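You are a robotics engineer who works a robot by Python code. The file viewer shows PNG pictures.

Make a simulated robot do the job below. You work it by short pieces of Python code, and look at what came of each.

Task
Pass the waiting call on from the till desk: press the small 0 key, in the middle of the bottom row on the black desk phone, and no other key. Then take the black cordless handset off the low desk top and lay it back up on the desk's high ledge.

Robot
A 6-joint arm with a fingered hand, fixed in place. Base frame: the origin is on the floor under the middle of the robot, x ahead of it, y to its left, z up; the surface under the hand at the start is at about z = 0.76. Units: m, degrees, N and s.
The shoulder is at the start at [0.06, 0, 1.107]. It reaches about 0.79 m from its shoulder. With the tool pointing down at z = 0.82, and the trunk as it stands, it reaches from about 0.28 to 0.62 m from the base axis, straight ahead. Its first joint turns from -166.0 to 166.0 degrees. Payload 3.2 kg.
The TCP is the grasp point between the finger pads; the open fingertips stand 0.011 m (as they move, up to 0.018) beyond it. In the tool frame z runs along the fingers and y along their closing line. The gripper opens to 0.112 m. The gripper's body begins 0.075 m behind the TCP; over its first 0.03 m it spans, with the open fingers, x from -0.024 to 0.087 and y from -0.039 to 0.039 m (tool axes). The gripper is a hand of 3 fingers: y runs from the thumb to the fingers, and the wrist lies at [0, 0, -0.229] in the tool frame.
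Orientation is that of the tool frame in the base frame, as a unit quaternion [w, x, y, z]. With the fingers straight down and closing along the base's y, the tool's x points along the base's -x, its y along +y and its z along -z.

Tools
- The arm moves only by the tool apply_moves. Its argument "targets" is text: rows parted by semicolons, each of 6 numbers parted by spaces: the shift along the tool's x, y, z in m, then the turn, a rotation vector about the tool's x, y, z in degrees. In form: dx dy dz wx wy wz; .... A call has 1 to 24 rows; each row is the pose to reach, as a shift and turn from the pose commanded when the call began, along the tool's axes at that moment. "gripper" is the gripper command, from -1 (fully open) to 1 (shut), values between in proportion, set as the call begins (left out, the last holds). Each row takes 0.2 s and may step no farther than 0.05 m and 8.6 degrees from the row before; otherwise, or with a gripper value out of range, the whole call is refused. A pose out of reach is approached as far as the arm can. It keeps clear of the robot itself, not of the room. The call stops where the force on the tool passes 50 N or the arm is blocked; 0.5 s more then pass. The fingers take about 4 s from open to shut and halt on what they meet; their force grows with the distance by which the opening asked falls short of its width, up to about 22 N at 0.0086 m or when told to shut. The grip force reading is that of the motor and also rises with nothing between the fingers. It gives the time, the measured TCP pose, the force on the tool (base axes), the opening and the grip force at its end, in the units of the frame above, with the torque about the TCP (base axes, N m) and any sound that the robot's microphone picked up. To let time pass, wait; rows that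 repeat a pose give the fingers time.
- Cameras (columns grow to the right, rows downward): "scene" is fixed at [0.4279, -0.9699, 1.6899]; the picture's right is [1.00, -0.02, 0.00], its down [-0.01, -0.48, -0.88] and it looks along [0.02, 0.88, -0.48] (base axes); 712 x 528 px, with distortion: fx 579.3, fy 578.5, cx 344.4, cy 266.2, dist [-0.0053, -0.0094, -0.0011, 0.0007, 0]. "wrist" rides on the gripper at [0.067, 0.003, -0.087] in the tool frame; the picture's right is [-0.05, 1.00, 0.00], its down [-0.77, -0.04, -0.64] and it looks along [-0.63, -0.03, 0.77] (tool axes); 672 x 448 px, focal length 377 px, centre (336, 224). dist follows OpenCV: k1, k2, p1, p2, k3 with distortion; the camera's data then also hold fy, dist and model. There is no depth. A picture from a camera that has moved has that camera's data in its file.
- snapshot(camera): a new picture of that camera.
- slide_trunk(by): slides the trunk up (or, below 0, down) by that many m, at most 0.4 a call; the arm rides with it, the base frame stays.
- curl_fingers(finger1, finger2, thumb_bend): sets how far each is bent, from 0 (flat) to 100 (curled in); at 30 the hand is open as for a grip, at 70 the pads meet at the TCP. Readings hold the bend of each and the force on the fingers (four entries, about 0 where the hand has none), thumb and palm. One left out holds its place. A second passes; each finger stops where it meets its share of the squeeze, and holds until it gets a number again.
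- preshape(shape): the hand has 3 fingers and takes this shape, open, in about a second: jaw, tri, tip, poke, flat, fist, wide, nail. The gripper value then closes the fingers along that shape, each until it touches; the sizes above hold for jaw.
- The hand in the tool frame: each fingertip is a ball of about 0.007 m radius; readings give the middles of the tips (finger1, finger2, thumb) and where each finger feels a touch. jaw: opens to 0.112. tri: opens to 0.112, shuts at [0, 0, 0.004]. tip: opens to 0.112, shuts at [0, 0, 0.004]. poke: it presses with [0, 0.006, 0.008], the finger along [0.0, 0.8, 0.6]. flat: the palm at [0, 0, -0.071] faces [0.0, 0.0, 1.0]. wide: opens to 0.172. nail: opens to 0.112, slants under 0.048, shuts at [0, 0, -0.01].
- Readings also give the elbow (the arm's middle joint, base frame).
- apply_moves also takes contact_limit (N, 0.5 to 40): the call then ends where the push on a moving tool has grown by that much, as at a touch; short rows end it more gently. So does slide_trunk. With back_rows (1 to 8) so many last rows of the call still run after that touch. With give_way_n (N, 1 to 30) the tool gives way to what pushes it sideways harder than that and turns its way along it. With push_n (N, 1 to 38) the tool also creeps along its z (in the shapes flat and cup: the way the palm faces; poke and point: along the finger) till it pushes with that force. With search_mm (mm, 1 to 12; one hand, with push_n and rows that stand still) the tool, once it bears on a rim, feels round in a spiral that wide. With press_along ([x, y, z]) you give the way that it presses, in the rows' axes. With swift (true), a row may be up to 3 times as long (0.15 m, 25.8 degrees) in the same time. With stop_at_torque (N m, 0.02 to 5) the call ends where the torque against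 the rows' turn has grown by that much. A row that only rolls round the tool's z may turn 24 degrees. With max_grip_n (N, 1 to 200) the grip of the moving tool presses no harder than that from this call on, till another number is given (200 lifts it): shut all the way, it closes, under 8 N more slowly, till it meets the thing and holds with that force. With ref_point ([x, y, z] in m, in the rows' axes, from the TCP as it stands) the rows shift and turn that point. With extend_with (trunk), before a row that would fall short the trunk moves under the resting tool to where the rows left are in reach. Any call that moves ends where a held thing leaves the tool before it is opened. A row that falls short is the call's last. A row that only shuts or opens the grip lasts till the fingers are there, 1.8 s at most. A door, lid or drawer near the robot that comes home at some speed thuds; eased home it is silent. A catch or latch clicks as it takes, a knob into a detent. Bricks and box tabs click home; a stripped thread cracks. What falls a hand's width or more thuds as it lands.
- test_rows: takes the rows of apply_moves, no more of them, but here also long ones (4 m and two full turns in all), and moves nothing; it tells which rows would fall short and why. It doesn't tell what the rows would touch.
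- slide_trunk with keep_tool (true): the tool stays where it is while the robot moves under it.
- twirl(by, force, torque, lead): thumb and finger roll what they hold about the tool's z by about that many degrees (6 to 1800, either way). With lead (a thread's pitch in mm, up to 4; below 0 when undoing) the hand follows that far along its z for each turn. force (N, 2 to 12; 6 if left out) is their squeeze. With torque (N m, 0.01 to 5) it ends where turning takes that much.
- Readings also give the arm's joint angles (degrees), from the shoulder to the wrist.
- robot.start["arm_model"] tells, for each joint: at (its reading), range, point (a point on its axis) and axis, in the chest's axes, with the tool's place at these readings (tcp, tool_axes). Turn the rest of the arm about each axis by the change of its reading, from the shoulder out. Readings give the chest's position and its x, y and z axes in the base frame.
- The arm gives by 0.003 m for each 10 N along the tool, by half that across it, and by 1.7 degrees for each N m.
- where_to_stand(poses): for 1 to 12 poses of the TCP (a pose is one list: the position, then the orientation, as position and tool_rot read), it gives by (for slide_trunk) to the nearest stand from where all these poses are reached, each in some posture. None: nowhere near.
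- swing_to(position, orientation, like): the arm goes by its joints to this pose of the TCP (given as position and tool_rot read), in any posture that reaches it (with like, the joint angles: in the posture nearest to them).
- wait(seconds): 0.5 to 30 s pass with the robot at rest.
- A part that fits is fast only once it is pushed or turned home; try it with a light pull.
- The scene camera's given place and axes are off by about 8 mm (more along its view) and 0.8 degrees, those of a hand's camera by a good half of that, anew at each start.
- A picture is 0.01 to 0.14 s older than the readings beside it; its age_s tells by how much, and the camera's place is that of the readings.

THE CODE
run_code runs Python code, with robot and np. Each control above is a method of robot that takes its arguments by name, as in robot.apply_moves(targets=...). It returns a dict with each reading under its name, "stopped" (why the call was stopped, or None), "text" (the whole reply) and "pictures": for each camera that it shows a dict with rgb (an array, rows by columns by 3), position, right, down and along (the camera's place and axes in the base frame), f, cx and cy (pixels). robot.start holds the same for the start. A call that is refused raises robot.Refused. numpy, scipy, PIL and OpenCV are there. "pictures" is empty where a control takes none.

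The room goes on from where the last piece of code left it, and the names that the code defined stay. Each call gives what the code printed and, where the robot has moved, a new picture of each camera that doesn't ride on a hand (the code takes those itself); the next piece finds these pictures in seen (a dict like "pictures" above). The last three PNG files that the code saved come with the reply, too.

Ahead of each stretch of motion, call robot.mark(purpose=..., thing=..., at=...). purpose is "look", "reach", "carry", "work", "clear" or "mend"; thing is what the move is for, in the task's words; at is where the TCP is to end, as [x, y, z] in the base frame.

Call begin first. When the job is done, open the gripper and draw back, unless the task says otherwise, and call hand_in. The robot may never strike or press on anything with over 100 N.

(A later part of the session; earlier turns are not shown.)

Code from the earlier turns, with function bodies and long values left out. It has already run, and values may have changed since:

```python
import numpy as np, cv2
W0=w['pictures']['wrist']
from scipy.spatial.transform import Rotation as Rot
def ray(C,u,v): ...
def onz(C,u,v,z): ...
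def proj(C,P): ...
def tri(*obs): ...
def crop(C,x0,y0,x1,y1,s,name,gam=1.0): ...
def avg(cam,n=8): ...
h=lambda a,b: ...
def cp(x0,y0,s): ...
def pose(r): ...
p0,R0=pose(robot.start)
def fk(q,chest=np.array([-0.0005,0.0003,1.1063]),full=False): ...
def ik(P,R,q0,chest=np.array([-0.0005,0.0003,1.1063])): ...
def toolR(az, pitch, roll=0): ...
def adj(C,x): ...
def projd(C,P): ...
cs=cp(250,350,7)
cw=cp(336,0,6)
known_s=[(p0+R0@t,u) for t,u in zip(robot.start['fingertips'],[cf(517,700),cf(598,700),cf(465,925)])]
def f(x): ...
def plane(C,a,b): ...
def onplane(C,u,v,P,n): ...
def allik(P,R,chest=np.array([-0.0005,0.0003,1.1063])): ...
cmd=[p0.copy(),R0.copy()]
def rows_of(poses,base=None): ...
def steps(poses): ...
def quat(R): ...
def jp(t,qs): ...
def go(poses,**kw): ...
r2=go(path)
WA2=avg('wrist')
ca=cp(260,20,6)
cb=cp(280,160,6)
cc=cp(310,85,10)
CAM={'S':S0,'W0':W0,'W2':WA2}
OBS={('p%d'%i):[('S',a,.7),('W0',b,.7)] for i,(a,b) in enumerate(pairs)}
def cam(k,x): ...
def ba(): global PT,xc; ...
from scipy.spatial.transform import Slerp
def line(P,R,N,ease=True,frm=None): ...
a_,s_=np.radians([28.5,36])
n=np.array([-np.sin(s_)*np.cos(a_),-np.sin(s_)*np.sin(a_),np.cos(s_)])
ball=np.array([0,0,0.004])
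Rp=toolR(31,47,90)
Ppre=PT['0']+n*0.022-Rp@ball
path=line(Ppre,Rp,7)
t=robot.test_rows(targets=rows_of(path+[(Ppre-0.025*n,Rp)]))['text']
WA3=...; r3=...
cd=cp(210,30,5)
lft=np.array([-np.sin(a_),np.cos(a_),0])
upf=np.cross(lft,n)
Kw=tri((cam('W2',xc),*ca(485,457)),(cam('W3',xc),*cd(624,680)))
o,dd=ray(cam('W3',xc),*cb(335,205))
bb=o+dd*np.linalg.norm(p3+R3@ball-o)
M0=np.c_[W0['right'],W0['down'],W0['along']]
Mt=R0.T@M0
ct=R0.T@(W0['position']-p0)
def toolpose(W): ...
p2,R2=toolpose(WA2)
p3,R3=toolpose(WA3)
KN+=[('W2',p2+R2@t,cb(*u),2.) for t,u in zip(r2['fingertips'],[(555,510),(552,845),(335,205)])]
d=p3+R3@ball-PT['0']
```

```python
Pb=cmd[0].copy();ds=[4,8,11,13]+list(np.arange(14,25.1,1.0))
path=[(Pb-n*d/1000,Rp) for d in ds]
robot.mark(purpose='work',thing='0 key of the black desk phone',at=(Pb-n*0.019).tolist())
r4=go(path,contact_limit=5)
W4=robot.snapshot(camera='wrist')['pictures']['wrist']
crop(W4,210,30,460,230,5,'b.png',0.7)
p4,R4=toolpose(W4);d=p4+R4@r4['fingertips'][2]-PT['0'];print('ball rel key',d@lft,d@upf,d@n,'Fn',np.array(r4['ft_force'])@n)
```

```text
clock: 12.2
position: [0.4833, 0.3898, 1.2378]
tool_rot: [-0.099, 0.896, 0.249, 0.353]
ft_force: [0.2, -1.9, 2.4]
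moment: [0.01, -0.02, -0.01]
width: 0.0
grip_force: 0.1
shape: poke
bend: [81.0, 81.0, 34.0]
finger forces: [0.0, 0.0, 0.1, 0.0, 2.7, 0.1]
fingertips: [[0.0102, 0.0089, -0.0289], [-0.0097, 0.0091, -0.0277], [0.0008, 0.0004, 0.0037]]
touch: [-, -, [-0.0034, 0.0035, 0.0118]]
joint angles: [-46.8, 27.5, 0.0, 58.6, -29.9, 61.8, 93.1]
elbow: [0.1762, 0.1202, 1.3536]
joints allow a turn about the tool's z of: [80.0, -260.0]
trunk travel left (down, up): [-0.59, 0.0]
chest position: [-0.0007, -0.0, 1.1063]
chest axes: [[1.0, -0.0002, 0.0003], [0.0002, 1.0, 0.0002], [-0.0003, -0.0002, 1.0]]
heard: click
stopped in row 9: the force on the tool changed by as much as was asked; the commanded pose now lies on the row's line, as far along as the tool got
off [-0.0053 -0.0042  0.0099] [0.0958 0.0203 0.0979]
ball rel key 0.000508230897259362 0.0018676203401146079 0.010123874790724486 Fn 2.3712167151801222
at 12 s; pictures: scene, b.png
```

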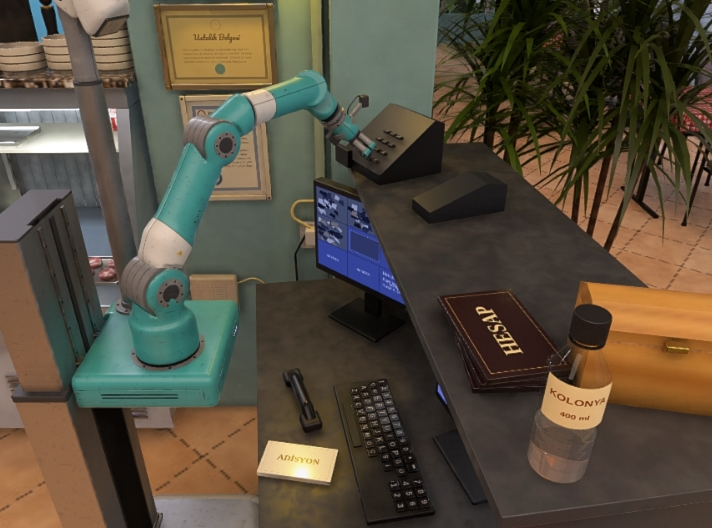

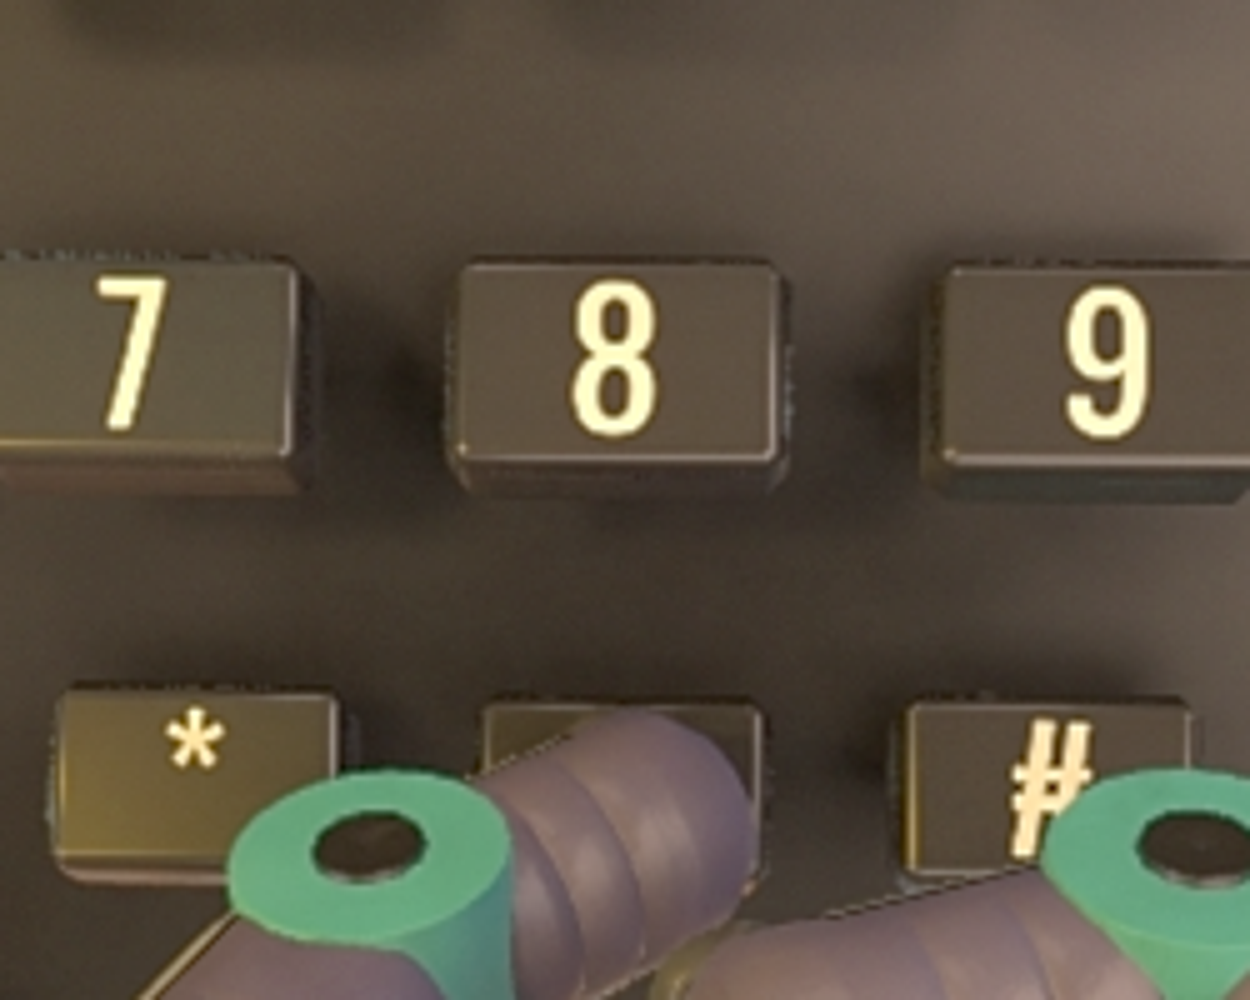

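```python
P,_=pose(r4);cmd[0]=Pb-n*((Pb-P)@n);cmd[1]=Rp.copy()
P0=cmd[0].copy()
pts=[P0+n*0.006,P0+n*0.02,P0+n*0.04+[-0.004,-0.005,0],P0+n*0.055+[-0.014,-0.018,0],P0+n*0.062+[-0.026,-0.036,0]]
robot.mark(purpose='clear',thing='0 key of the black desk phone',at=pts[-1].tolist())
r5=go([(p,Rp) for p in pts])
WA5=avg('wrist',4);crop(WA5,0,0,672,448,2,'a.png',0.7)
robot.mark(purpose='reach',thing='black cordless handset',at=[0.322,0.035,0.79])
r6=robot.preshape(shape='jaw');print(r6['text'])
WA6=avg('wrist',4);crop(WA6,0,0,672,448,2,'b.png',0.7)
C5=adj(WA5,xc[6:12]);print([(k,2*projd(C5,PT[k])+.5) for k in ['0','8','ct']])
```

```text
clock: 13.7
position: [0.4252, 0.3385, 1.2861]
tool_rot: [-0.099, 0.896, 0.249, 0.353]
ft_force: [-0.5, -0.4, -0.3]
moment: [0.04, -0.03, 0.0]
width: 0.0
grip_force: 0.1
shape: poke
bend: [81.0, 81.0, 34.0]
finger forces: [0.0, 0.1, 0.1, 0.0, 0.0, 0.0]
fingertips: [[0.0102, 0.0089, -0.0289], [-0.0097, 0.0091, -0.0277], [0.0001, -0.0005, 0.0041]]
joint angles: [-48.0, 11.1, 0.0, 72.5, -31.3, 64.9, 92.8]
elbow: [0.1179, 0.0668, 1.3884]
joints allow a turn about the tool's z of: [80.0, -260.0]
trunk travel left (down, up): [-0.59, 0.0]
chest position: [-0.0003, 0.0004, 1.1063]
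chest axes: [[1.0, 0.0001, -0.0001], [-0.0001, 1.0, -0.0002], [0.0001, 0.0002, 1.0]]
off [ 0.0007  0.0012 -0.0016] [0.0958 0.0203 0.0979]
clock: 14.6
position: [0.4254, 0.3386, 1.2861]
tool_rot: [-0.099, 0.897, 0.25, 0.351]
ft_force: [-0.3, -1.0, -0.3]
moment: [-0.03, 0.03, -0.04]
width: 0.1109
grip_force: 0.0
shape: jaw
bend: [32.0, 33.0, 27.0]
finger forces: [0.0, 0.1, 0.0, 0.0, 0.0, 0.0]
fingertips: [[0.0092, 0.0582, 0.0059], [-0.0092, 0.0593, 0.0053], [0.0002, -0.0616, 0.0047]]
joint angles: [-48.0, 11.2, 0.0, 72.2, -31.4, 65.2, 92.7]
elbow: [0.1224, 0.0679, 1.3883]
trunk travel left (down, up): [-0.59, 0.0]
chest position: [-0.0004, 0.0003, 1.1063]
chest axes: [[1.0, 0.0, 0.0], [0.0, 1.0, -0.0001], [0.0, 0.0001, 1.0]]
[('0', array([609.0339,  82.4186])), ('8', array([603.0026, -56.61  ])), ('ct', array([891.5593, 186.8521]))]
at 15 s; pictures: scene, a.png, b.png
```

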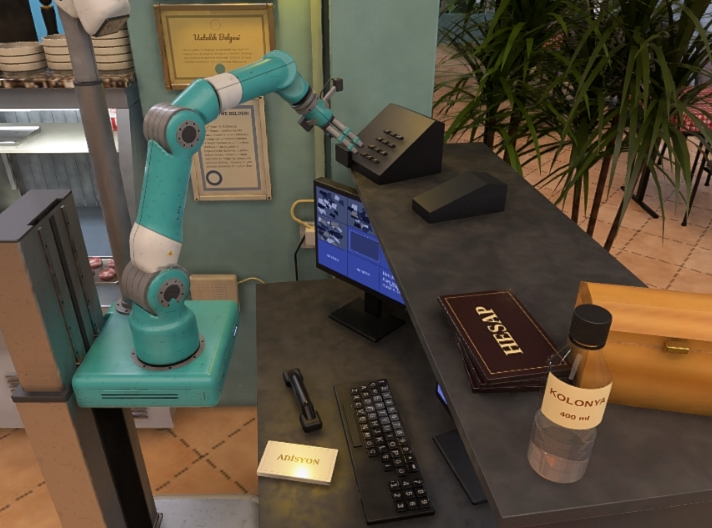

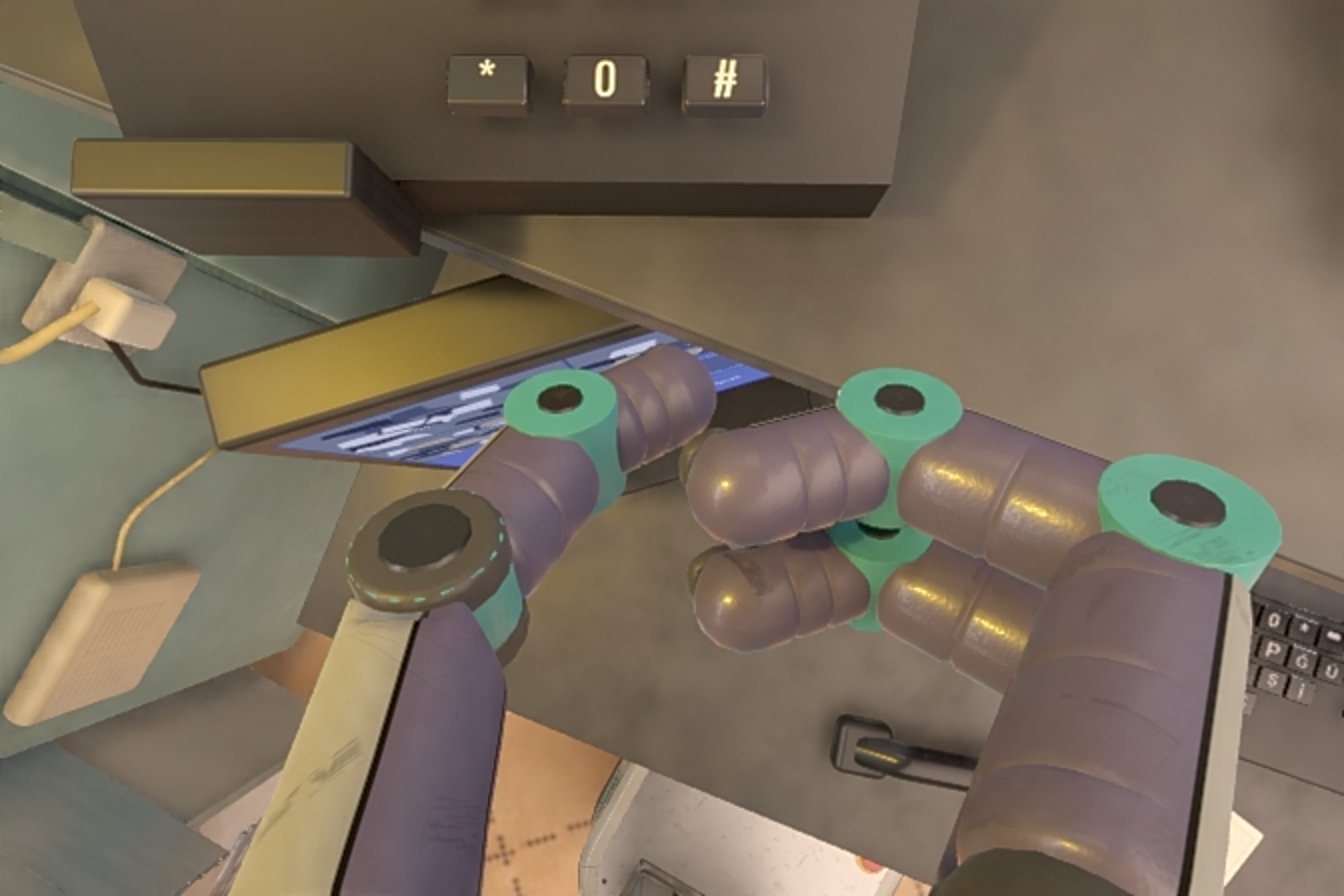

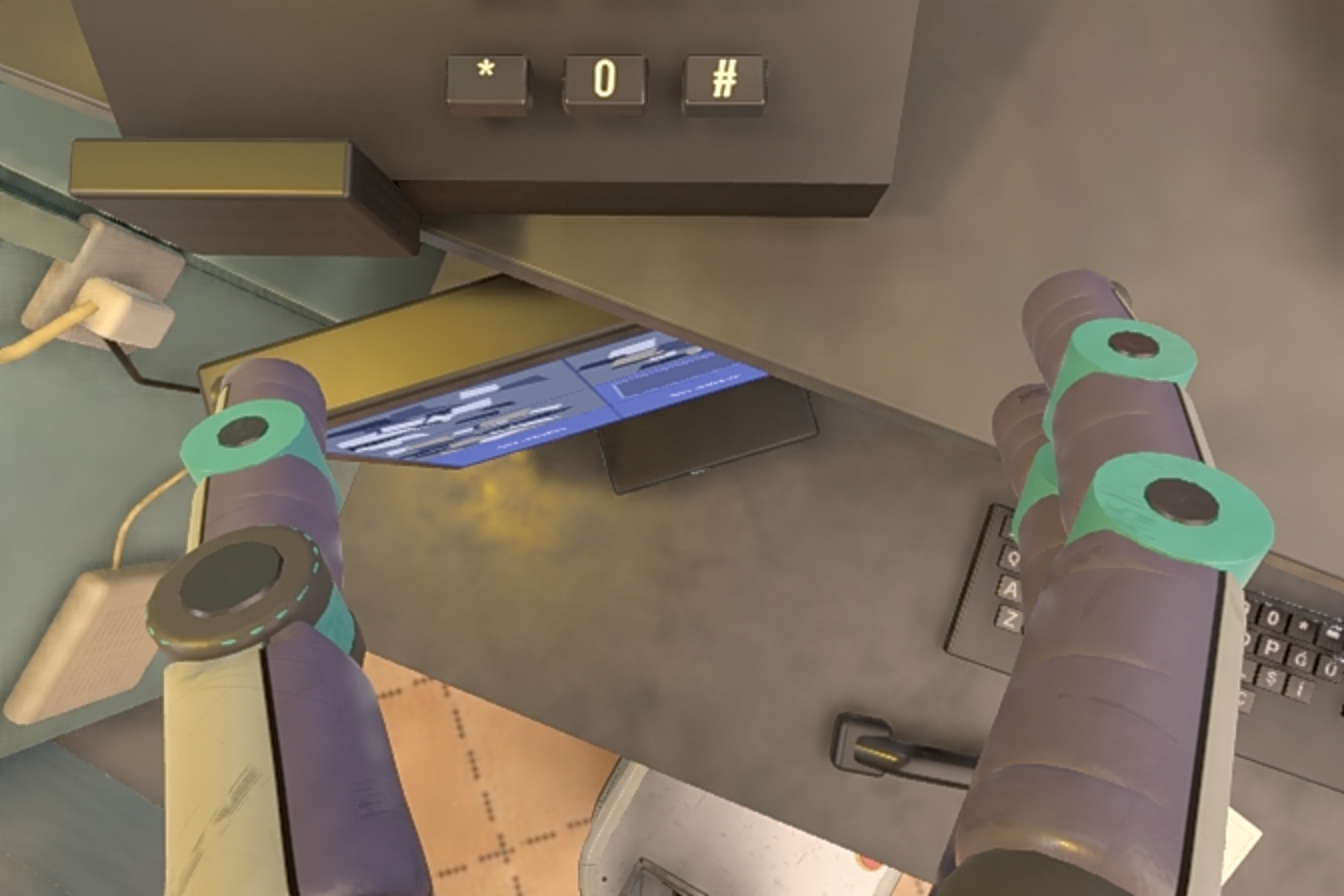

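```python
CAM['W6']=WA6
OBS['p9'].append(('W6',h(617,493),1.));OBS['p8'].append(('W6',h(818,434),1.));OBS['p3'].append(('W6',h(1009,620),.7));OBS['p2'].append(('W6',h(946,651),.7))
OBS['0'].append(('W6',h(604,79),1.));OBS['ct'].append(('W6',h(890,184),1.));OBS['cb'].append(('W6',h(869,217),1.))
ba()
Sc=cam('S',xc);Wc=cam('W0',xc);W6=cam('W6',xc)
print('near handle end',tri((Sc,*cs(430,487)),(Wc,*cw(310,268))))
print('far handle end',tri((W6,*h(855,747)),(Wc,*cw(990,10))))
print('near kink',tri((Sc,*cs(397,385)),(Wc,*cw(465,230))))
print('near block corners',tri((Sc,*cs(500,508)),(Wc,*cw(300,362))),tri((Sc,*cs(378,537)),(Wc,*cw(247,214))))
print('far block corner',tri((W6,*h(838,715)),(Wc,*cw(1035,68))))
print('ledge edge',[onz(Sc,*h(*p),1.18) for p in [(705,345),(790,560),(850,690),(1003,1033)]],[onz(W6,*h(*p),1.18) for p in [(430,230),(1340,578)]])
print('wedge',[onz(Sc,*h(*p),1.18) for p in [(826,421),(860,447),(1009,421)]])
print('mon2',tri((Sc,*h(873,790)),(Wc,*h(833,390))),'mon1',tri((Sc,*h(628,362)),(adj(WA5,xc[6:12]),*h(220,448))))
Hc=np.array([0.322,0.036,0.79]);Rg=toolR(108,55,90)
Ppg=Hc-0.06*Rg[:,2]+[0,0,0.04]
def bez(ctrl,t):
    c_=np.array(ctrl,float)
    while len(c_)>1:c_=c_[:-1]*(1-t)+c_[1:]*t
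    return c_[0]
ez=lambda t:.5*t+.5*(3*t*t-2*t**3)
def check(path,q):
    for P,R in path:
        q,e=ik(P,R,q);_,_,pts=fk(q,full=True)
        print(q.round(0),round(e,1),P.round(3),'wr',pts[5].round(3),'el',pts[3].round(3))
    print(steps(path).max(0));return q
N=22;ts=[ez(t) for t in np.linspace(0,1,N+1)[1:]]
path=[(bez([cmd[0],[0.33,0.22,1.27],[0.34,0.08,1.08],Ppg],t),toolR(31+77*t,47+8*t,90)) for t in ts]
check(path,r6['joint angles']);print(robot.test_rows(targets=rows_of(path))['text'])
```

```text
cost 29.69534619184309 [-0.0062  0.0026  0.0054] [-0.62   -0.7628  0.0821] [ 0.0002  0.0027 -0.003 ] [0.1347 0.1117 0.6242]
p0 [ 0.4081 -0.1074  0.7681] [('S', [0.0, -0.1]), ('W0', [-0.0, -0.0])]
p1 [ 0.3932 -0.1921  0.7692] [('S', [-0.3, 0.1]), ('W0', [0.1, 0.2])]
p2 [0.399  0.0912 0.7683] [('S', [0.1, 0.4]), ('W0', [0.4, 0.2]), ('W6', [0.1, 0.2])]
p3 [0.4464 0.062  0.7772] [('S', [0.1, -0.1]), ('W0', [0.2, -0.7]), ('W6', [0.5, -0.4])]
p4 [0.454  0.015  0.7776] [('S', [0.5, -0.3]), ('W0', [-0.2, -0.4])]
p5 [ 0.4682 -0.0781  0.7796] [('S', [0.3, -0.2]), ('W0', [-0.1, -0.3])]
p6 [ 0.5693 -0.2122  1.2084] [('S', [0.3, -0.4]), ('W0', [-0.1, -0.3])]
p7 [ 0.6852 -0.1947  1.2036] [('S', [-0.4, 0.8]), ('W0', [0.3, 0.6])]
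p8 [0.5064 0.265  0.7686] [('S', [-0.5, 0.7]), ('W0', [0.4, 0.5]), ('W6', [0.3, 0.1])]
p9 [0.3822 0.3897 0.7656] [('S', [0.5, -0.5]), ('W0', [-0.5, 0.2]), ('W2', [-1.0, 0.8]), ('W6', [-0.4, 0.3])]
* [0.4777 0.4189 1.2266] [('S', [0.8, -0.3]), ('W2', [-0.1, 0.1]), ('W3', [0.1, 0.0])]
0 [0.4905 0.3941 1.2266] [('S', [0.1, 0.0]), ('W2', [-0.3, 0.1]), ('W3', [-0.6, 0.2]), ('W6', [2.7, -0.9])]
# [0.5038 0.3691 1.2264] [('S', [-0.3, 0.3]), ('W2', [0.2, -0.2]), ('W3', [-0.2, 0.1])]
7 [0.4975 0.4294 1.2425] [('S', [0.9, -0.2]), ('W2', [-0.4, -0.3]), ('W3', [0.4, 0.4])]
8 [0.5108 0.4046 1.2417] [('S', [0.4, -0.1]), ('W2', [-0.1, -0.0]), ('W3', [0.0, 0.1])]
9 [0.5238 0.3793 1.2418] [('S', [-0.1, -0.1]), ('W2', [0.4, -0.1]), ('W3', [-0.5, 0.1])]
ct [0.51   0.3233 1.2041] [('S', [-0.7, 0.3]), ('W2', [-0.5, 0.1]), ('W6', [1.6, -0.7])]
cb [0.5097 0.3234 1.1813] [('S', [-1.0, 0.4]), ('W2', [-0.4, 0.1]), ('W6', [1.6, -0.8])]
S [-0.2 -0.1]
S [0.  0.2]
S [ 0.5 -0.8]
S [-1.1 -0.1]
W2 [ 0.2 -0.7]
W2 [ 0.6 -2.4]
W2 [-1.4  3.5]
near handle end (array([ 0.3486, -0.0387,  0.7847]), [0.0021463215676517525, 0.002146321567651715])
far handle end (array([0.2979, 0.1254, 0.7835]), [0.0009066845185776459, 0.0009066845185775821])
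near kink (array([ 0.3383, -0.0009,  0.7926]), [0.0006280604204430146, 0.0006280604204430048])
near block corners (array([ 0.3718, -0.0406,  0.7786]), [0.00020287547974277452, 0.00020287547974278202]) (array([ 0.3343, -0.0555,  0.7813]), [0.0009682560153666568, 0.0009682560153665924])
far block corner (array([0.3126, 0.1447, 0.772 ]), [0.000310707521488471, 0.0003107075214884206])
ledge edge [array([0.4493, 0.4137, 1.18  ]), array([ 0.5111, -0.1161,  1.18  ]), array([ 0.5386, -0.2994,  1.18  ]), array([ 0.5786, -0.5846,  1.18  ])] [array([0.4453, 0.4366, 1.18  ]), array([0.4795, 0.1615, 1.18  ])]
wedge [array([0.5742, 0.1754, 1.18  ]), array([0.6016, 0.1089, 1.18  ]), array([0.7695, 0.1701, 1.18  ])]
mon2 (array([0.6308, 0.0266, 0.7935]), [0.0011542100242999045, 0.0011542100242999665]) mon1 (array([0.3476, 0.4901, 1.1296]), [0.0007959948587378576, 0.000795994858737879])
[-47.   8.   0.  76. -29.  64.  90.] 0.0 [0.417 0.328 1.286] wr [0.287 0.244 1.454] el [0.112 0.056 1.394]
[-45.   5.   0.  80. -25.  62.  86.] 0.0 [0.409 0.317 1.283] wr [0.283 0.227 1.452] el [0.102 0.044 1.398]
[-43.   2.   0.  85. -21.  59.  81.] 0.0 [0.401 0.304 1.278] wr [0.28  0.209 1.448] el [0.092 0.03  1.401]
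[-41.  -1.   0.  90. -15.  57.  74.] 0.0 [0.392 0.289 1.272] wr [0.277 0.188 1.442] el [0.08  0.018 1.403]
[-37.  -5.   0.  96.  -8.  56.  65.] 0.0 [0.383 0.272 1.262] wr [0.275 0.166 1.434] el [0.068 0.006 1.404]
[-33.  -7.   0. 101.  -1.  55.  55.] 0.0 [0.375 0.255 1.251] wr [0.275 0.142 1.423] el [ 0.055 -0.003  1.404]
[-28. -10.   0. 106.   6.  56.  42.] 0.0 [0.367 0.236 1.236] wr [0.276 0.117 1.41 ] el [ 0.045 -0.008  1.404]
[-23. -11.   0. 111.  13.  57.  28.] 0.0 [0.36  0.216 1.219] wr [0.279 0.093 1.393] el [ 0.036 -0.01   1.403]
[-17. -12.   0. 116.  19.  60.  14.] 0.0 [0.355 0.196 1.199] wr [0.283 0.068 1.375] el [ 0.032 -0.008  1.403]
[-11. -11.   0. 120.  23.  63.  -1.] 0.0 [0.35  0.175 1.177] wr [0.289 0.044 1.353] el [ 0.034 -0.005  1.403]
[ -5. -10.   0. 123.  25.  66. -14.] 0.0 [0.346 0.155 1.152] wr [0.296 0.02  1.33 ] el [ 0.043 -0.001  1.404]
[  0.  -7.   0. 126.  27.  68. -27.] 0.0 [0.343 0.135 1.126] wr [ 0.303 -0.002  1.305] el [0.059 0.    1.404]
[  5.  -2.   0. 128.  27.  69. -38.] 0.0 [0.34  0.116 1.098] wr [ 0.312 -0.022  1.278] el [ 0.081 -0.002  1.403]
[  9.   3.   0. 129.  27.  69. -49.] 0.0 [0.339 0.097 1.07 ] wr [ 0.32  -0.041  1.251] el [ 0.106 -0.007  1.4  ]
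[ 12.   8.   0. 130.  26.  68. -57.] 0.0 [0.337 0.08  1.041] wr [ 0.329 -0.058  1.223] el [ 0.133 -0.016  1.394]
[ 15.  14.   0. 129.  26.  67. -65.] 0.0 [0.336 0.064 1.013] wr [ 0.338 -0.072  1.196] el [ 0.16  -0.026  1.385]
[ 17.  20.   0. 128.  25.  65. -71.] 0.0 [0.336 0.05  0.985] wr [ 0.346 -0.085  1.169] el [ 0.186 -0.037  1.373]
[ 18.  25.   0. 127.  24.  63. -75.] 0.0 [0.335 0.037 0.959] wr [ 0.353 -0.096  1.144] el [ 0.209 -0.049  1.359]
[ 19.  30.   0. 125.  24.  61. -79.] 0.0 [0.334 0.026 0.935] wr [ 0.359 -0.105  1.121] el [ 0.228 -0.059  1.345]
[ 20.  35.   0. 123.  23.  59. -82.] 0.0 [0.334 0.017 0.913] wr [ 0.365 -0.112  1.1  ] el [ 0.244 -0.068  1.33 ]
[ 21.  39.   0. 122.  22.  58. -84.] 0.0 [0.333 0.009 0.895] wr [ 0.37  -0.117  1.082] el [ 0.257 -0.075  1.316]
[ 21.  42.   0. 120.  21.  56. -86.] 0.0 [0.333 0.003 0.879] wr [ 0.373 -0.121  1.067] el [ 0.267 -0.08   1.304]
[0.0339 4.3913]
every row is in reach
fingertips at the last pose, as now bent (base frame): [[0.386, 0.033, 0.879], [0.391, 0.017, 0.868], [0.274, -0.013, 0.874]]
at 15 s; pictures: scene
```

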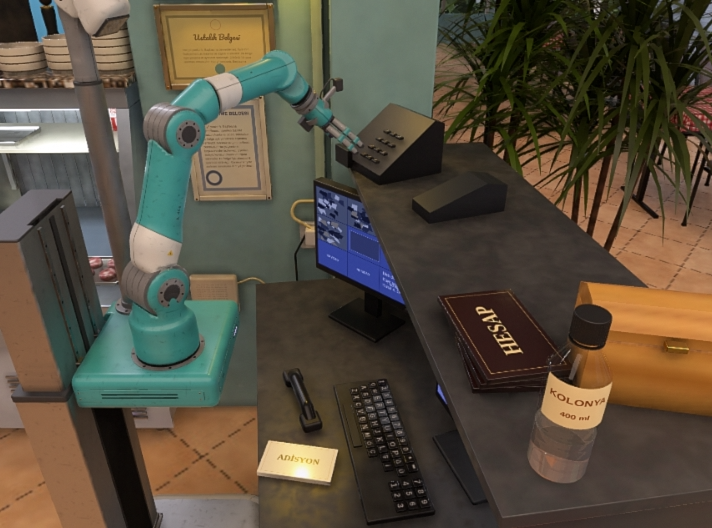

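```python
Hc=np.array([0.323,0.043,0.785]);Rg=toolR(107,55,90);Ppg=Hc-0.02*Rg[:,2]+[0,0,0.06]
N=20;ts=[ez(t) for t in np.linspace(0,1,N+1)[1:]]
path=[(bez([cmd[0],[0.32,0.22,1.27],[0.33,0.08,1.08],Ppg],t),toolR(31+76*t,47+8*t,90)) for t in ts];print(steps(path).max(0))
t=robot.test_rows(targets=rows_of(path))['text'];print(t)
if t.startswith('every'):
    robot.mark(purpose='reach',thing='black cordless handset',at=Ppg.tolist())
    r7=go(path,gripper=-0.25)
    WA7=avg('wrist');SA7=avg('scene');crop(WA7,0,0,672,448,2,'a.png',0.6);crop(SA7,240,300,380,460,6,'b.png',0.6)
```

```text
[0.0372 4.7667]
every row is in reach
fingertips at the last pose, as now bent (base frame): [[0.38, 0.061, 0.861], [0.385, 0.044, 0.85], [0.267, 0.017, 0.856]]
clock: 19.1
position: [0.3261, 0.0312, 0.8605]
tool_rot: [-0.244, 0.567, 0.766, 0.179]
ft_force: [0.1, 0.2, 0.0]
moment: [0.01, 0.0, 0.0]
width: 0.0693
grip_force: 0.1
shape: jaw
bend: [45.0, 45.0, 45.0]
finger forces: [0.0, 0.1, 0.0, 0.0, 0.0, 0.0]
fingertips: [[0.0098, 0.0413, 0.005], [-0.0096, 0.0407, 0.0041], [-0.0005, -0.0422, 0.0034]]
joint angles: [17.2, 44.3, 0.0, 123.5, 30.7, 50.3, -88.0]
elbow: [0.2811, -0.0691, 1.2949]
joints allow a turn about the tool's z of: [260.0, -80.0]
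trunk travel left (down, up): [-0.59, 0.0]
chest position: [-0.0006, 0.0002, 1.1064]
chest axes: [[1.0, 0.0, 0.0002], [0.0, 1.0, 0.0], [-0.0002, 0.0, 1.0]]
off [-0.0003 -0.0008 -0.0009] [0.1811 0.2033 0.0263]
at 19 s; pictures: scene, a.png, b.png
```

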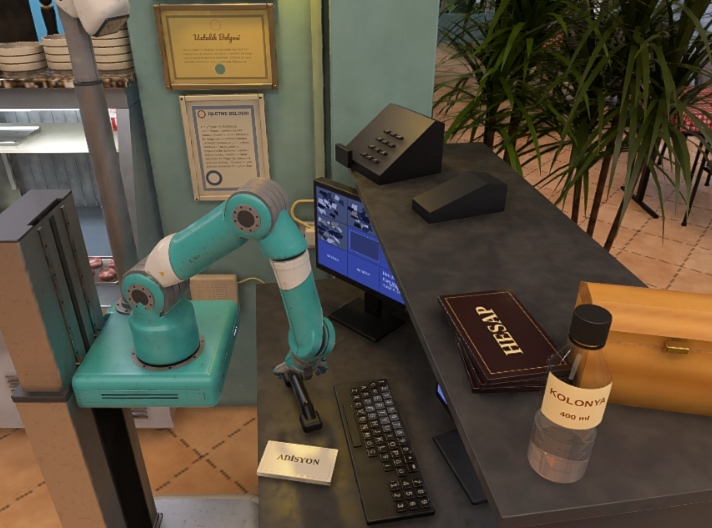

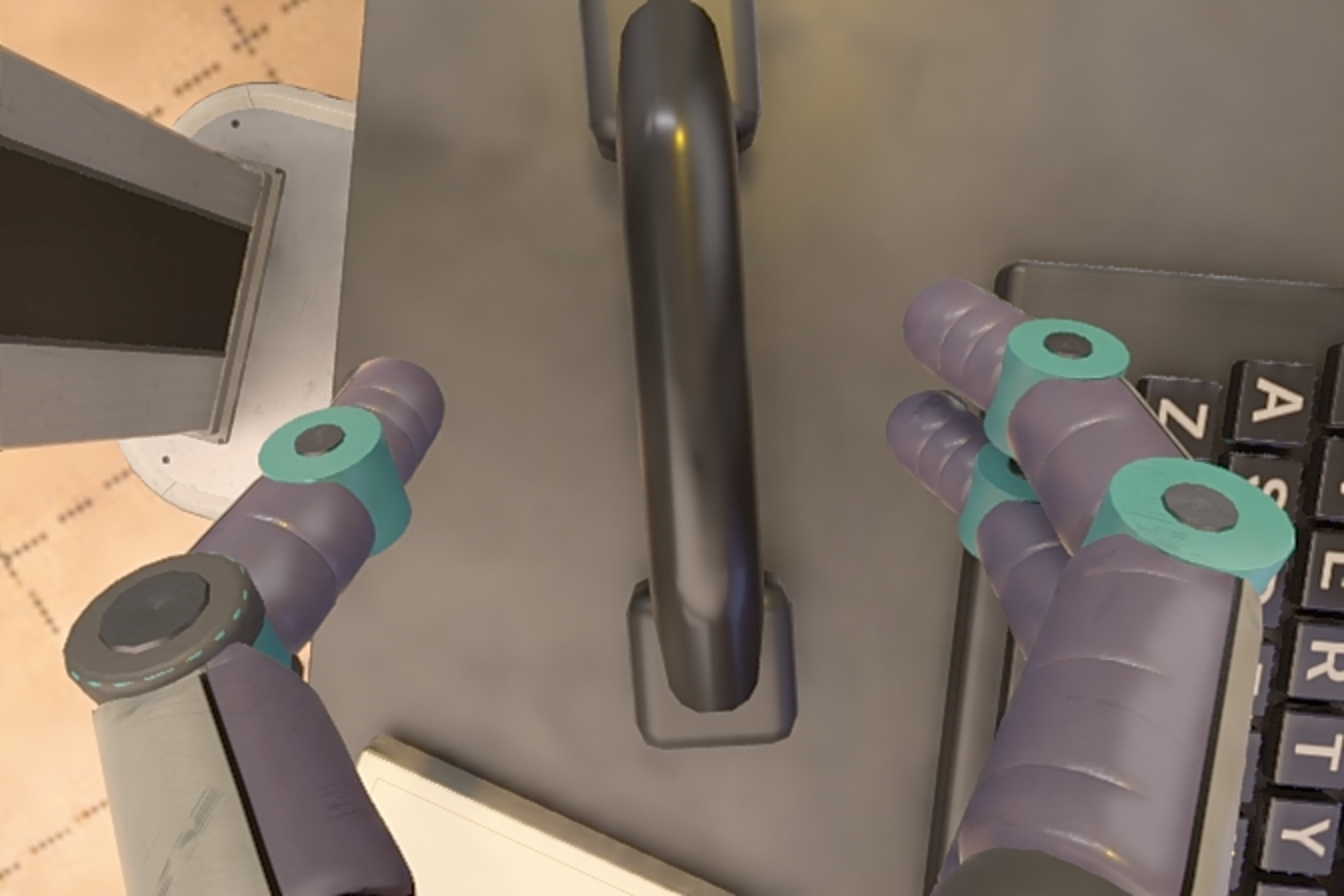

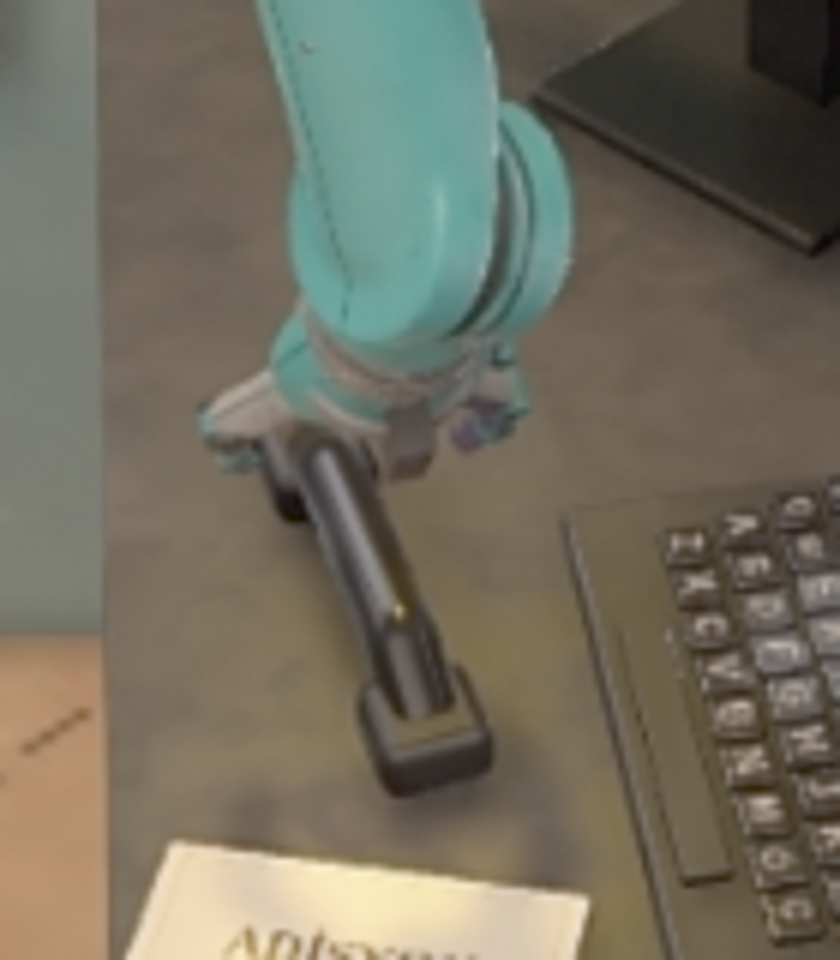

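```python
CAM['W7']=WA7
OBS['p3'].append(('W7',h(1181,418),1.5));OBS['A']=[('W7',h(1277,399),1.5),('W0',cw(668,682),.7),('W6',h(1011,590),.7),('S',cs(796,264),.7)]
ba()
Sc=cam('S',xc);Wc=cam('W0',xc);W6=cam('W6',xc);W7=cam('W7',xc)
print('near handle end',tri((Sc,*cs(430,487)),(Wc,*cw(310,268)),(W7,*h(714,711))))
print('near kink',tri((Sc,*cs(397,385)),(Wc,*cw(465,230)),(W7,*h(706,620))))
print('near block corners',tri((Sc,*cs(500,508)),(Wc,*cw(300,362)),(W7,*h(787,735))),tri((Sc,*cs(378,537)),(Wc,*cw(247,214)),(W7,*h(645,743))))
print('far handle end',tri((W6,*h(855,747)),(Wc,*cw(990,10)),(W7,*h(668,-3))))
for z in (0.78,0.79):
    print(z,[ (((onz(W7,*h(a,v),z)+onz(W7,*h(b,v),z))/2).round(4).tolist(),round(np.linalg.norm(onz(W7,*h(a,v),z)-onz(W7,*h(b,v),z)),4)) for a,b,v in [(620,740,180),(634,751,360),(648,763,560),(585,759,80),(631,797,660)]])
print('inner block ends',onz(W7,*h(678,155),0.765),onz(W7,*h(706,574),0.762))
crop(WA6,400,340,510,410,11,'a.png',0.6);crop(WA7,270,230,430,400,6,'b.png',0.55);crop(WA7,260,0,420,130,6,'c.png',0.55)
```

```text
cost 37.005601260211265 [-0.0044 -0.0003  0.0038] [-0.7745 -0.8231 -0.0422] [-0.0001  0.0023 -0.0025] [-0.0049  0.1839  0.292 ]
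p0 [ 0.4097 -0.1084  0.7674] [('S', [0.1, -0.1]), ('W0', [-0.1, -0.1])]
p1 [ 0.395  -0.1932  0.7688] [('S', [-0.1, 0.0]), ('W0', [0.0, 0.1])]
p2 [0.3996 0.0899 0.7678] [('S', [-0.0, 0.3]), ('W0', [0.2, 0.4]), ('W6', [-0.1, 0.3])]
p3 [0.4476 0.0599 0.777 ] [('S', [0.2, -0.0]), ('W0', [-0.6, -0.2]), ('W6', [1.1, -0.2]), ('W7', [-0.4, -2.4])]
p4 [0.4552 0.0145 0.7763] [('S', [0.4, -0.3]), ('W0', [-0.2, -0.4])]
p5 [ 0.4697 -0.0787  0.7787] [('S', [0.4, -0.3]), ('W0', [-0.2, -0.4])]
p6 [ 0.5708 -0.2112  1.2086] [('S', [0.3, -0.5]), ('W0', [-0.2, -0.4])]
p7 [ 0.6871 -0.1932  1.2039] [('S', [-0.3, 0.7]), ('W0', [0.3, 0.5])]
p8 [0.5064 0.2647 0.7672] [('S', [-0.8, 0.6]), ('W0', [0.3, 0.6]), ('W6', [0.1, -0.0])]
p9 [0.3813 0.3885 0.7641] [('S', [0.1, -0.5]), ('W0', [-0.6, 0.5]), ('W2', [-1.3, 0.8]), ('W6', [-0.5, 0.2])]
* [0.4775 0.4194 1.2254] [('S', [0.8, -0.2]), ('W2', [-0.0, 0.0]), ('W3', [-0.0, 0.1])]
0 [0.4904 0.3945 1.2256] [('S', [0.1, 0.1]), ('W2', [-0.2, 0.0]), ('W3', [-1.0, 0.3]), ('W6', [3.2, -1.0])]
# [0.5039 0.3695 1.2256] [('S', [-0.3, 0.3]), ('W2', [0.5, -0.2]), ('W3', [-0.5, 0.2])]
7 [0.4975 0.4302 1.241 ] [('S', [1.0, 0.0]), ('W2', [-0.3, -0.3]), ('W3', [0.3, 0.4])]
8 [0.5109 0.4053 1.2405] [('S', [0.5, 0.0]), ('W2', [0.2, -0.1]), ('W3', [-0.2, 0.2])]
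9 [0.524  0.3798 1.241 ] [('S', [0.0, -0.1]), ('W2', [0.7, -0.2]), ('W3', [-0.8, 0.3])]
ct [0.5101 0.3237 1.2034] [('S', [-0.6, 0.3]), ('W2', [-0.5, 0.1]), ('W6', [1.9, -0.7])]
cb [0.5099 0.3238 1.1806] [('S', [-1.0, 0.4]), ('W2', [-0.5, 0.1]), ('W6', [1.8, -0.9])]
A [0.4692 0.07   0.7773] [('W7', [-0.4, -1.5]), ('W0', [-0.3, -0.1]), ('W6', [0.8, -0.1]), ('S', [0.2, 0.0])]
S [-0.3 -0.1]
S [-0.2  0.2]
S [ 0.2 -0.6]
S [-1.  -0.4]
W2 [1.  0.4]
W2 [ 0.9 -1.4]
W2 [-0.9  3.7]
near handle end (array([ 0.3504, -0.0414,  0.7862]), [0.0014507407221669541, 0.0032741617201699777, 0.0019914166545096216])
near kink (array([ 0.3397, -0.0103,  0.8029]), [0.0025027777489157136, 0.007115699060475113, 0.005517149372475916])
near block corners (array([ 0.3726, -0.044 ,  0.7813]), [0.001075401923929402, 0.002047202344766918, 0.0014835258347277818]) (array([ 0.3362, -0.0571,  0.7812]), [0.00032740034920860235, 0.0017103919842434963, 0.0015067720449913361])
far handle end (array([0.2979, 0.1236, 0.7837]), [0.0015552462760722128, 0.0008558218023342601, 0.0007194636464076185])
0.78 [([0.3104, 0.0841, 0.78], np.float64(0.0298)), ([0.3246, 0.0419, 0.78], np.float64(0.0295)), ([0.3407, -0.0068, 0.78], np.float64(0.0296)), ([0.3024, 0.1069, 0.78], np.float64(0.0428)), ([0.3495, -0.0317, 0.78], np.float64(0.0431))]
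0.79 [([0.3112, 0.0815, 0.79], np.float64(0.0282)), ([0.3247, 0.0415, 0.79], np.float64(0.028)), ([0.34, -0.0046, 0.79], np.float64(0.028)), ([0.3037, 0.1031, 0.79], np.float64(0.0406)), ([0.3483, -0.0283, 0.79], np.float64(0.0409))]
inner block ends [0.307  0.0942 0.765 ] [ 0.3433 -0.0145  0.762 ]
at 19 s; pictures: a.png, b.png, c.png
```

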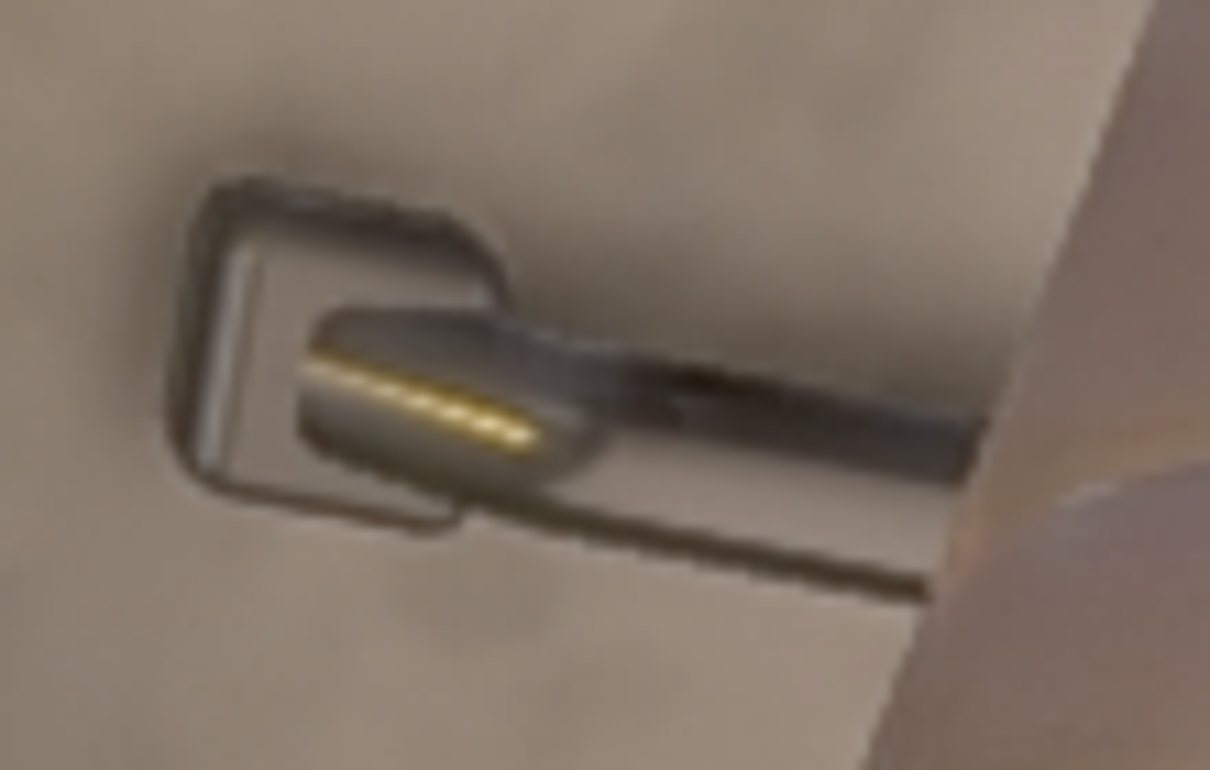

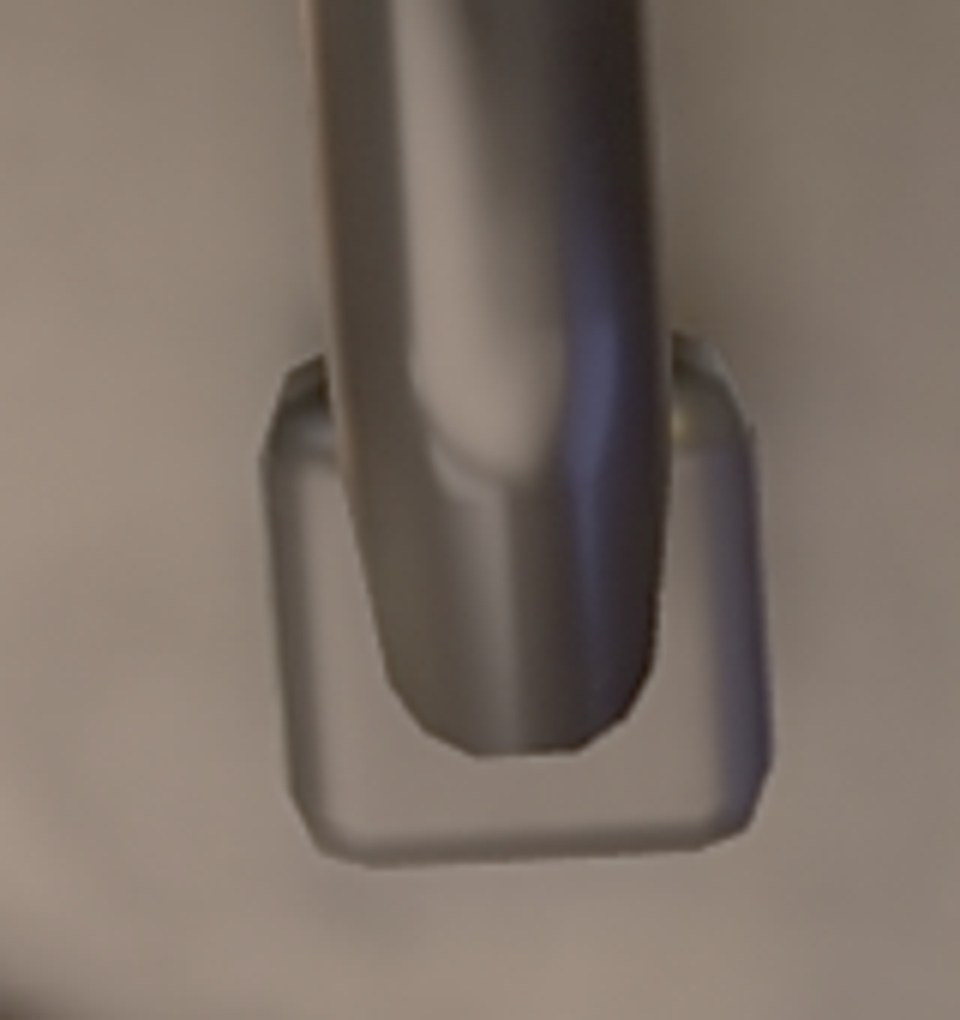

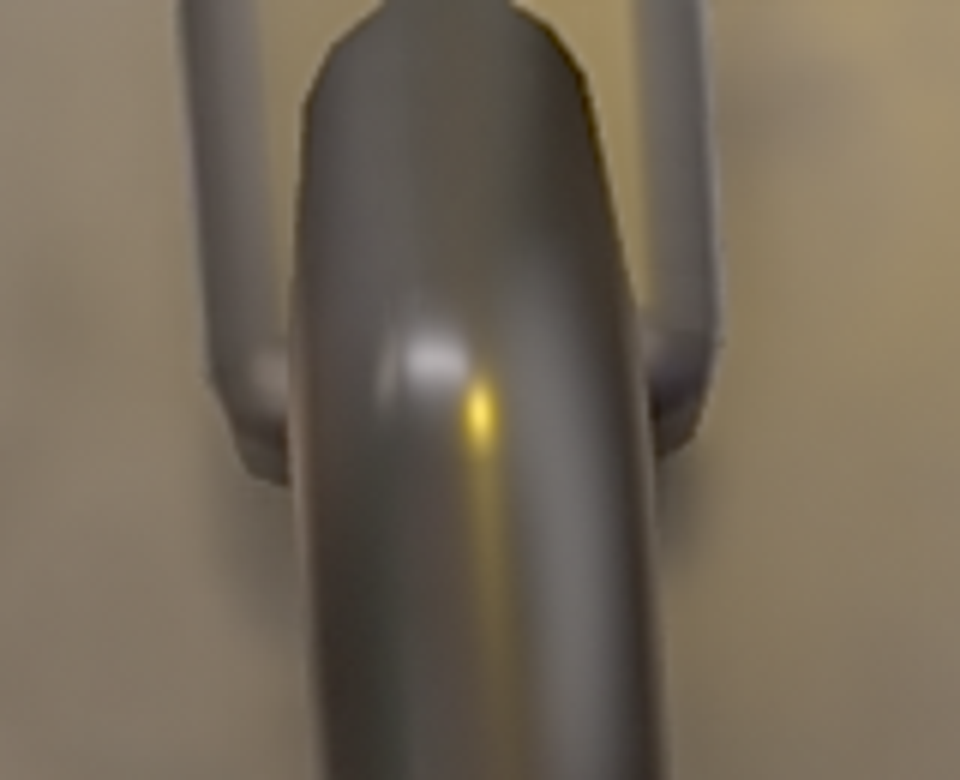

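```python
az=108.0;rt=np.array([np.sin(np.radians(az)),-np.cos(np.radians(az)),0]);Hm=np.array([0.3245,0.041,0.787])
zs=[onplane(W6,*cp(400,340,11)(800,474),Hm,rt),onplane(Wc,*cw(640,167),Hm,rt),onplane(Sc,*cs(361,300),Hm,rt)];print(zs)
zh=(zs[0][2]+(zs[1][2]+zs[2][2])/2)/2;print(zh)
assert 0.782<zh<0.795
Hm[2]=zh;Rg=toolR(az,55,90);Pg=Hm+[0,0,-0.002]-0.004*Rg[:,2]
P0=cmd[0].copy();path=[(bez([P0,Pg+[0,0,0.03],Pg],ez(t)),toolR(107+t,55,90)) for t in np.linspace(0,1,7)[1:]]
t=robot.test_rows(targets=rows_of(path))['text'];print(t)
assert t.startswith('every')
robot.mark(purpose='reach',thing='black cordless handset',at=Pg.tolist())
r8=go(path,gripper=0.0)
W8=robot.snapshot(camera='wrist')['pictures']['wrist'];crop(W8,0,0,672,448,2,'a.png',0.6)
if r8['stopped'] is None and np.linalg.norm(r8['ft_force'])<3:
    r9=go([(Pg,Rg)]*5,gripper=1,max_grip_n=14)
    W9=robot.snapshot(camera='wrist')['pictures']['wrist'];crop(W9,0,0,672,448,2,'b.png',0.6)
```

```text
[array([0.3206, 0.053 , 0.7788]), array([0.325 , 0.0393, 0.7965]), array([0.3265, 0.0349, 0.7945])]
0.7871524965665097
every row is in reach
fingertips at the last pose, as now bent (base frame): [[0.362, 0.062, 0.789], [0.367, 0.046, 0.778], [0.286, 0.028, 0.785]]
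clock: 20.6
position: [0.3257, 0.0393, 0.7851]
tool_rot: [-0.244, 0.559, 0.772, 0.179]
ft_force: [0.2, 0.2, -0.2]
moment: [0.01, -0.03, 0.02]
width: 0.0554
grip_force: 0.0
shape: jaw
bend: [50.0, 50.0, 50.0]
finger forces: [0.1, 0.0, 0.0, 0.0, 0.0, 0.1]
fingertips: [[0.0104, 0.034, 0.0042], [-0.0102, 0.0343, 0.0044], [0.0005, -0.0357, 0.0024]]
joint angles: [15.8, 58.7, 0.0, 118.1, 41.5, 43.0, -96.9]
elbow: [0.3183, -0.0745, 1.2334]
joints allow a turn about the tool's z of: [270.0, -70.0]
trunk travel left (down, up): [-0.59, 0.0]
chest position: [-0.0004, 0.0003, 1.1063]
chest axes: [[1.0, 0.0, 0.0], [0.0, 1.0, -0.0001], [0.0, 0.0001, 1.0]]
off [ 0.0005  0.0005 -0.0033] [ 0.2808 -0.1244  0.1191]
clock: 23.9
position: [0.3258, 0.0393, 0.785]
tool_rot: [-0.242, 0.56, 0.772, 0.178]
ft_force: [-0.4, -0.4, -0.2]
mean force: [-0.11, 0.08, 0.06]
moment: [0.03, 0.0, -0.01]
width: 0.0109
grip_force: 9.3
shape: jaw
bend: [70.0, 73.0, 67.0]
finger forces: [1.3, 0.6, 0.0, 0.0, 1.9, 0.1]
fingertips: [[0.0097, 0.0081, 0.0021], [-0.0104, 0.0018, 0.0011], [0.0005, -0.0066, -0.0001]]
touch: [[0.0123, 0.0071, -0.0023], [-0.0088, 0.0188, -0.024], [0.0018, -0.0073, -0.0088]]
joint angles: [15.8, 58.7, 0.0, 118.1, 41.6, 43.0, -97.0]
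elbow: [0.3183, -0.0745, 1.2334]
joints allow a turn about the tool's z of: [270.0, -70.0]
trunk travel left (down, up): [-0.59, 0.0]
chest position: [-0.0004, 0.0002, 1.1063]
chest axes: [[1.0, 0.0, 0.0], [0.0, 1.0, 0.0], [0.0, 0.0, 1.0]]
off [ 0.0006  0.0005 -0.0034] [ 0.0361 -0.2168  0.0181]
at 24 s; pictures: scene, a.png, b.png
```

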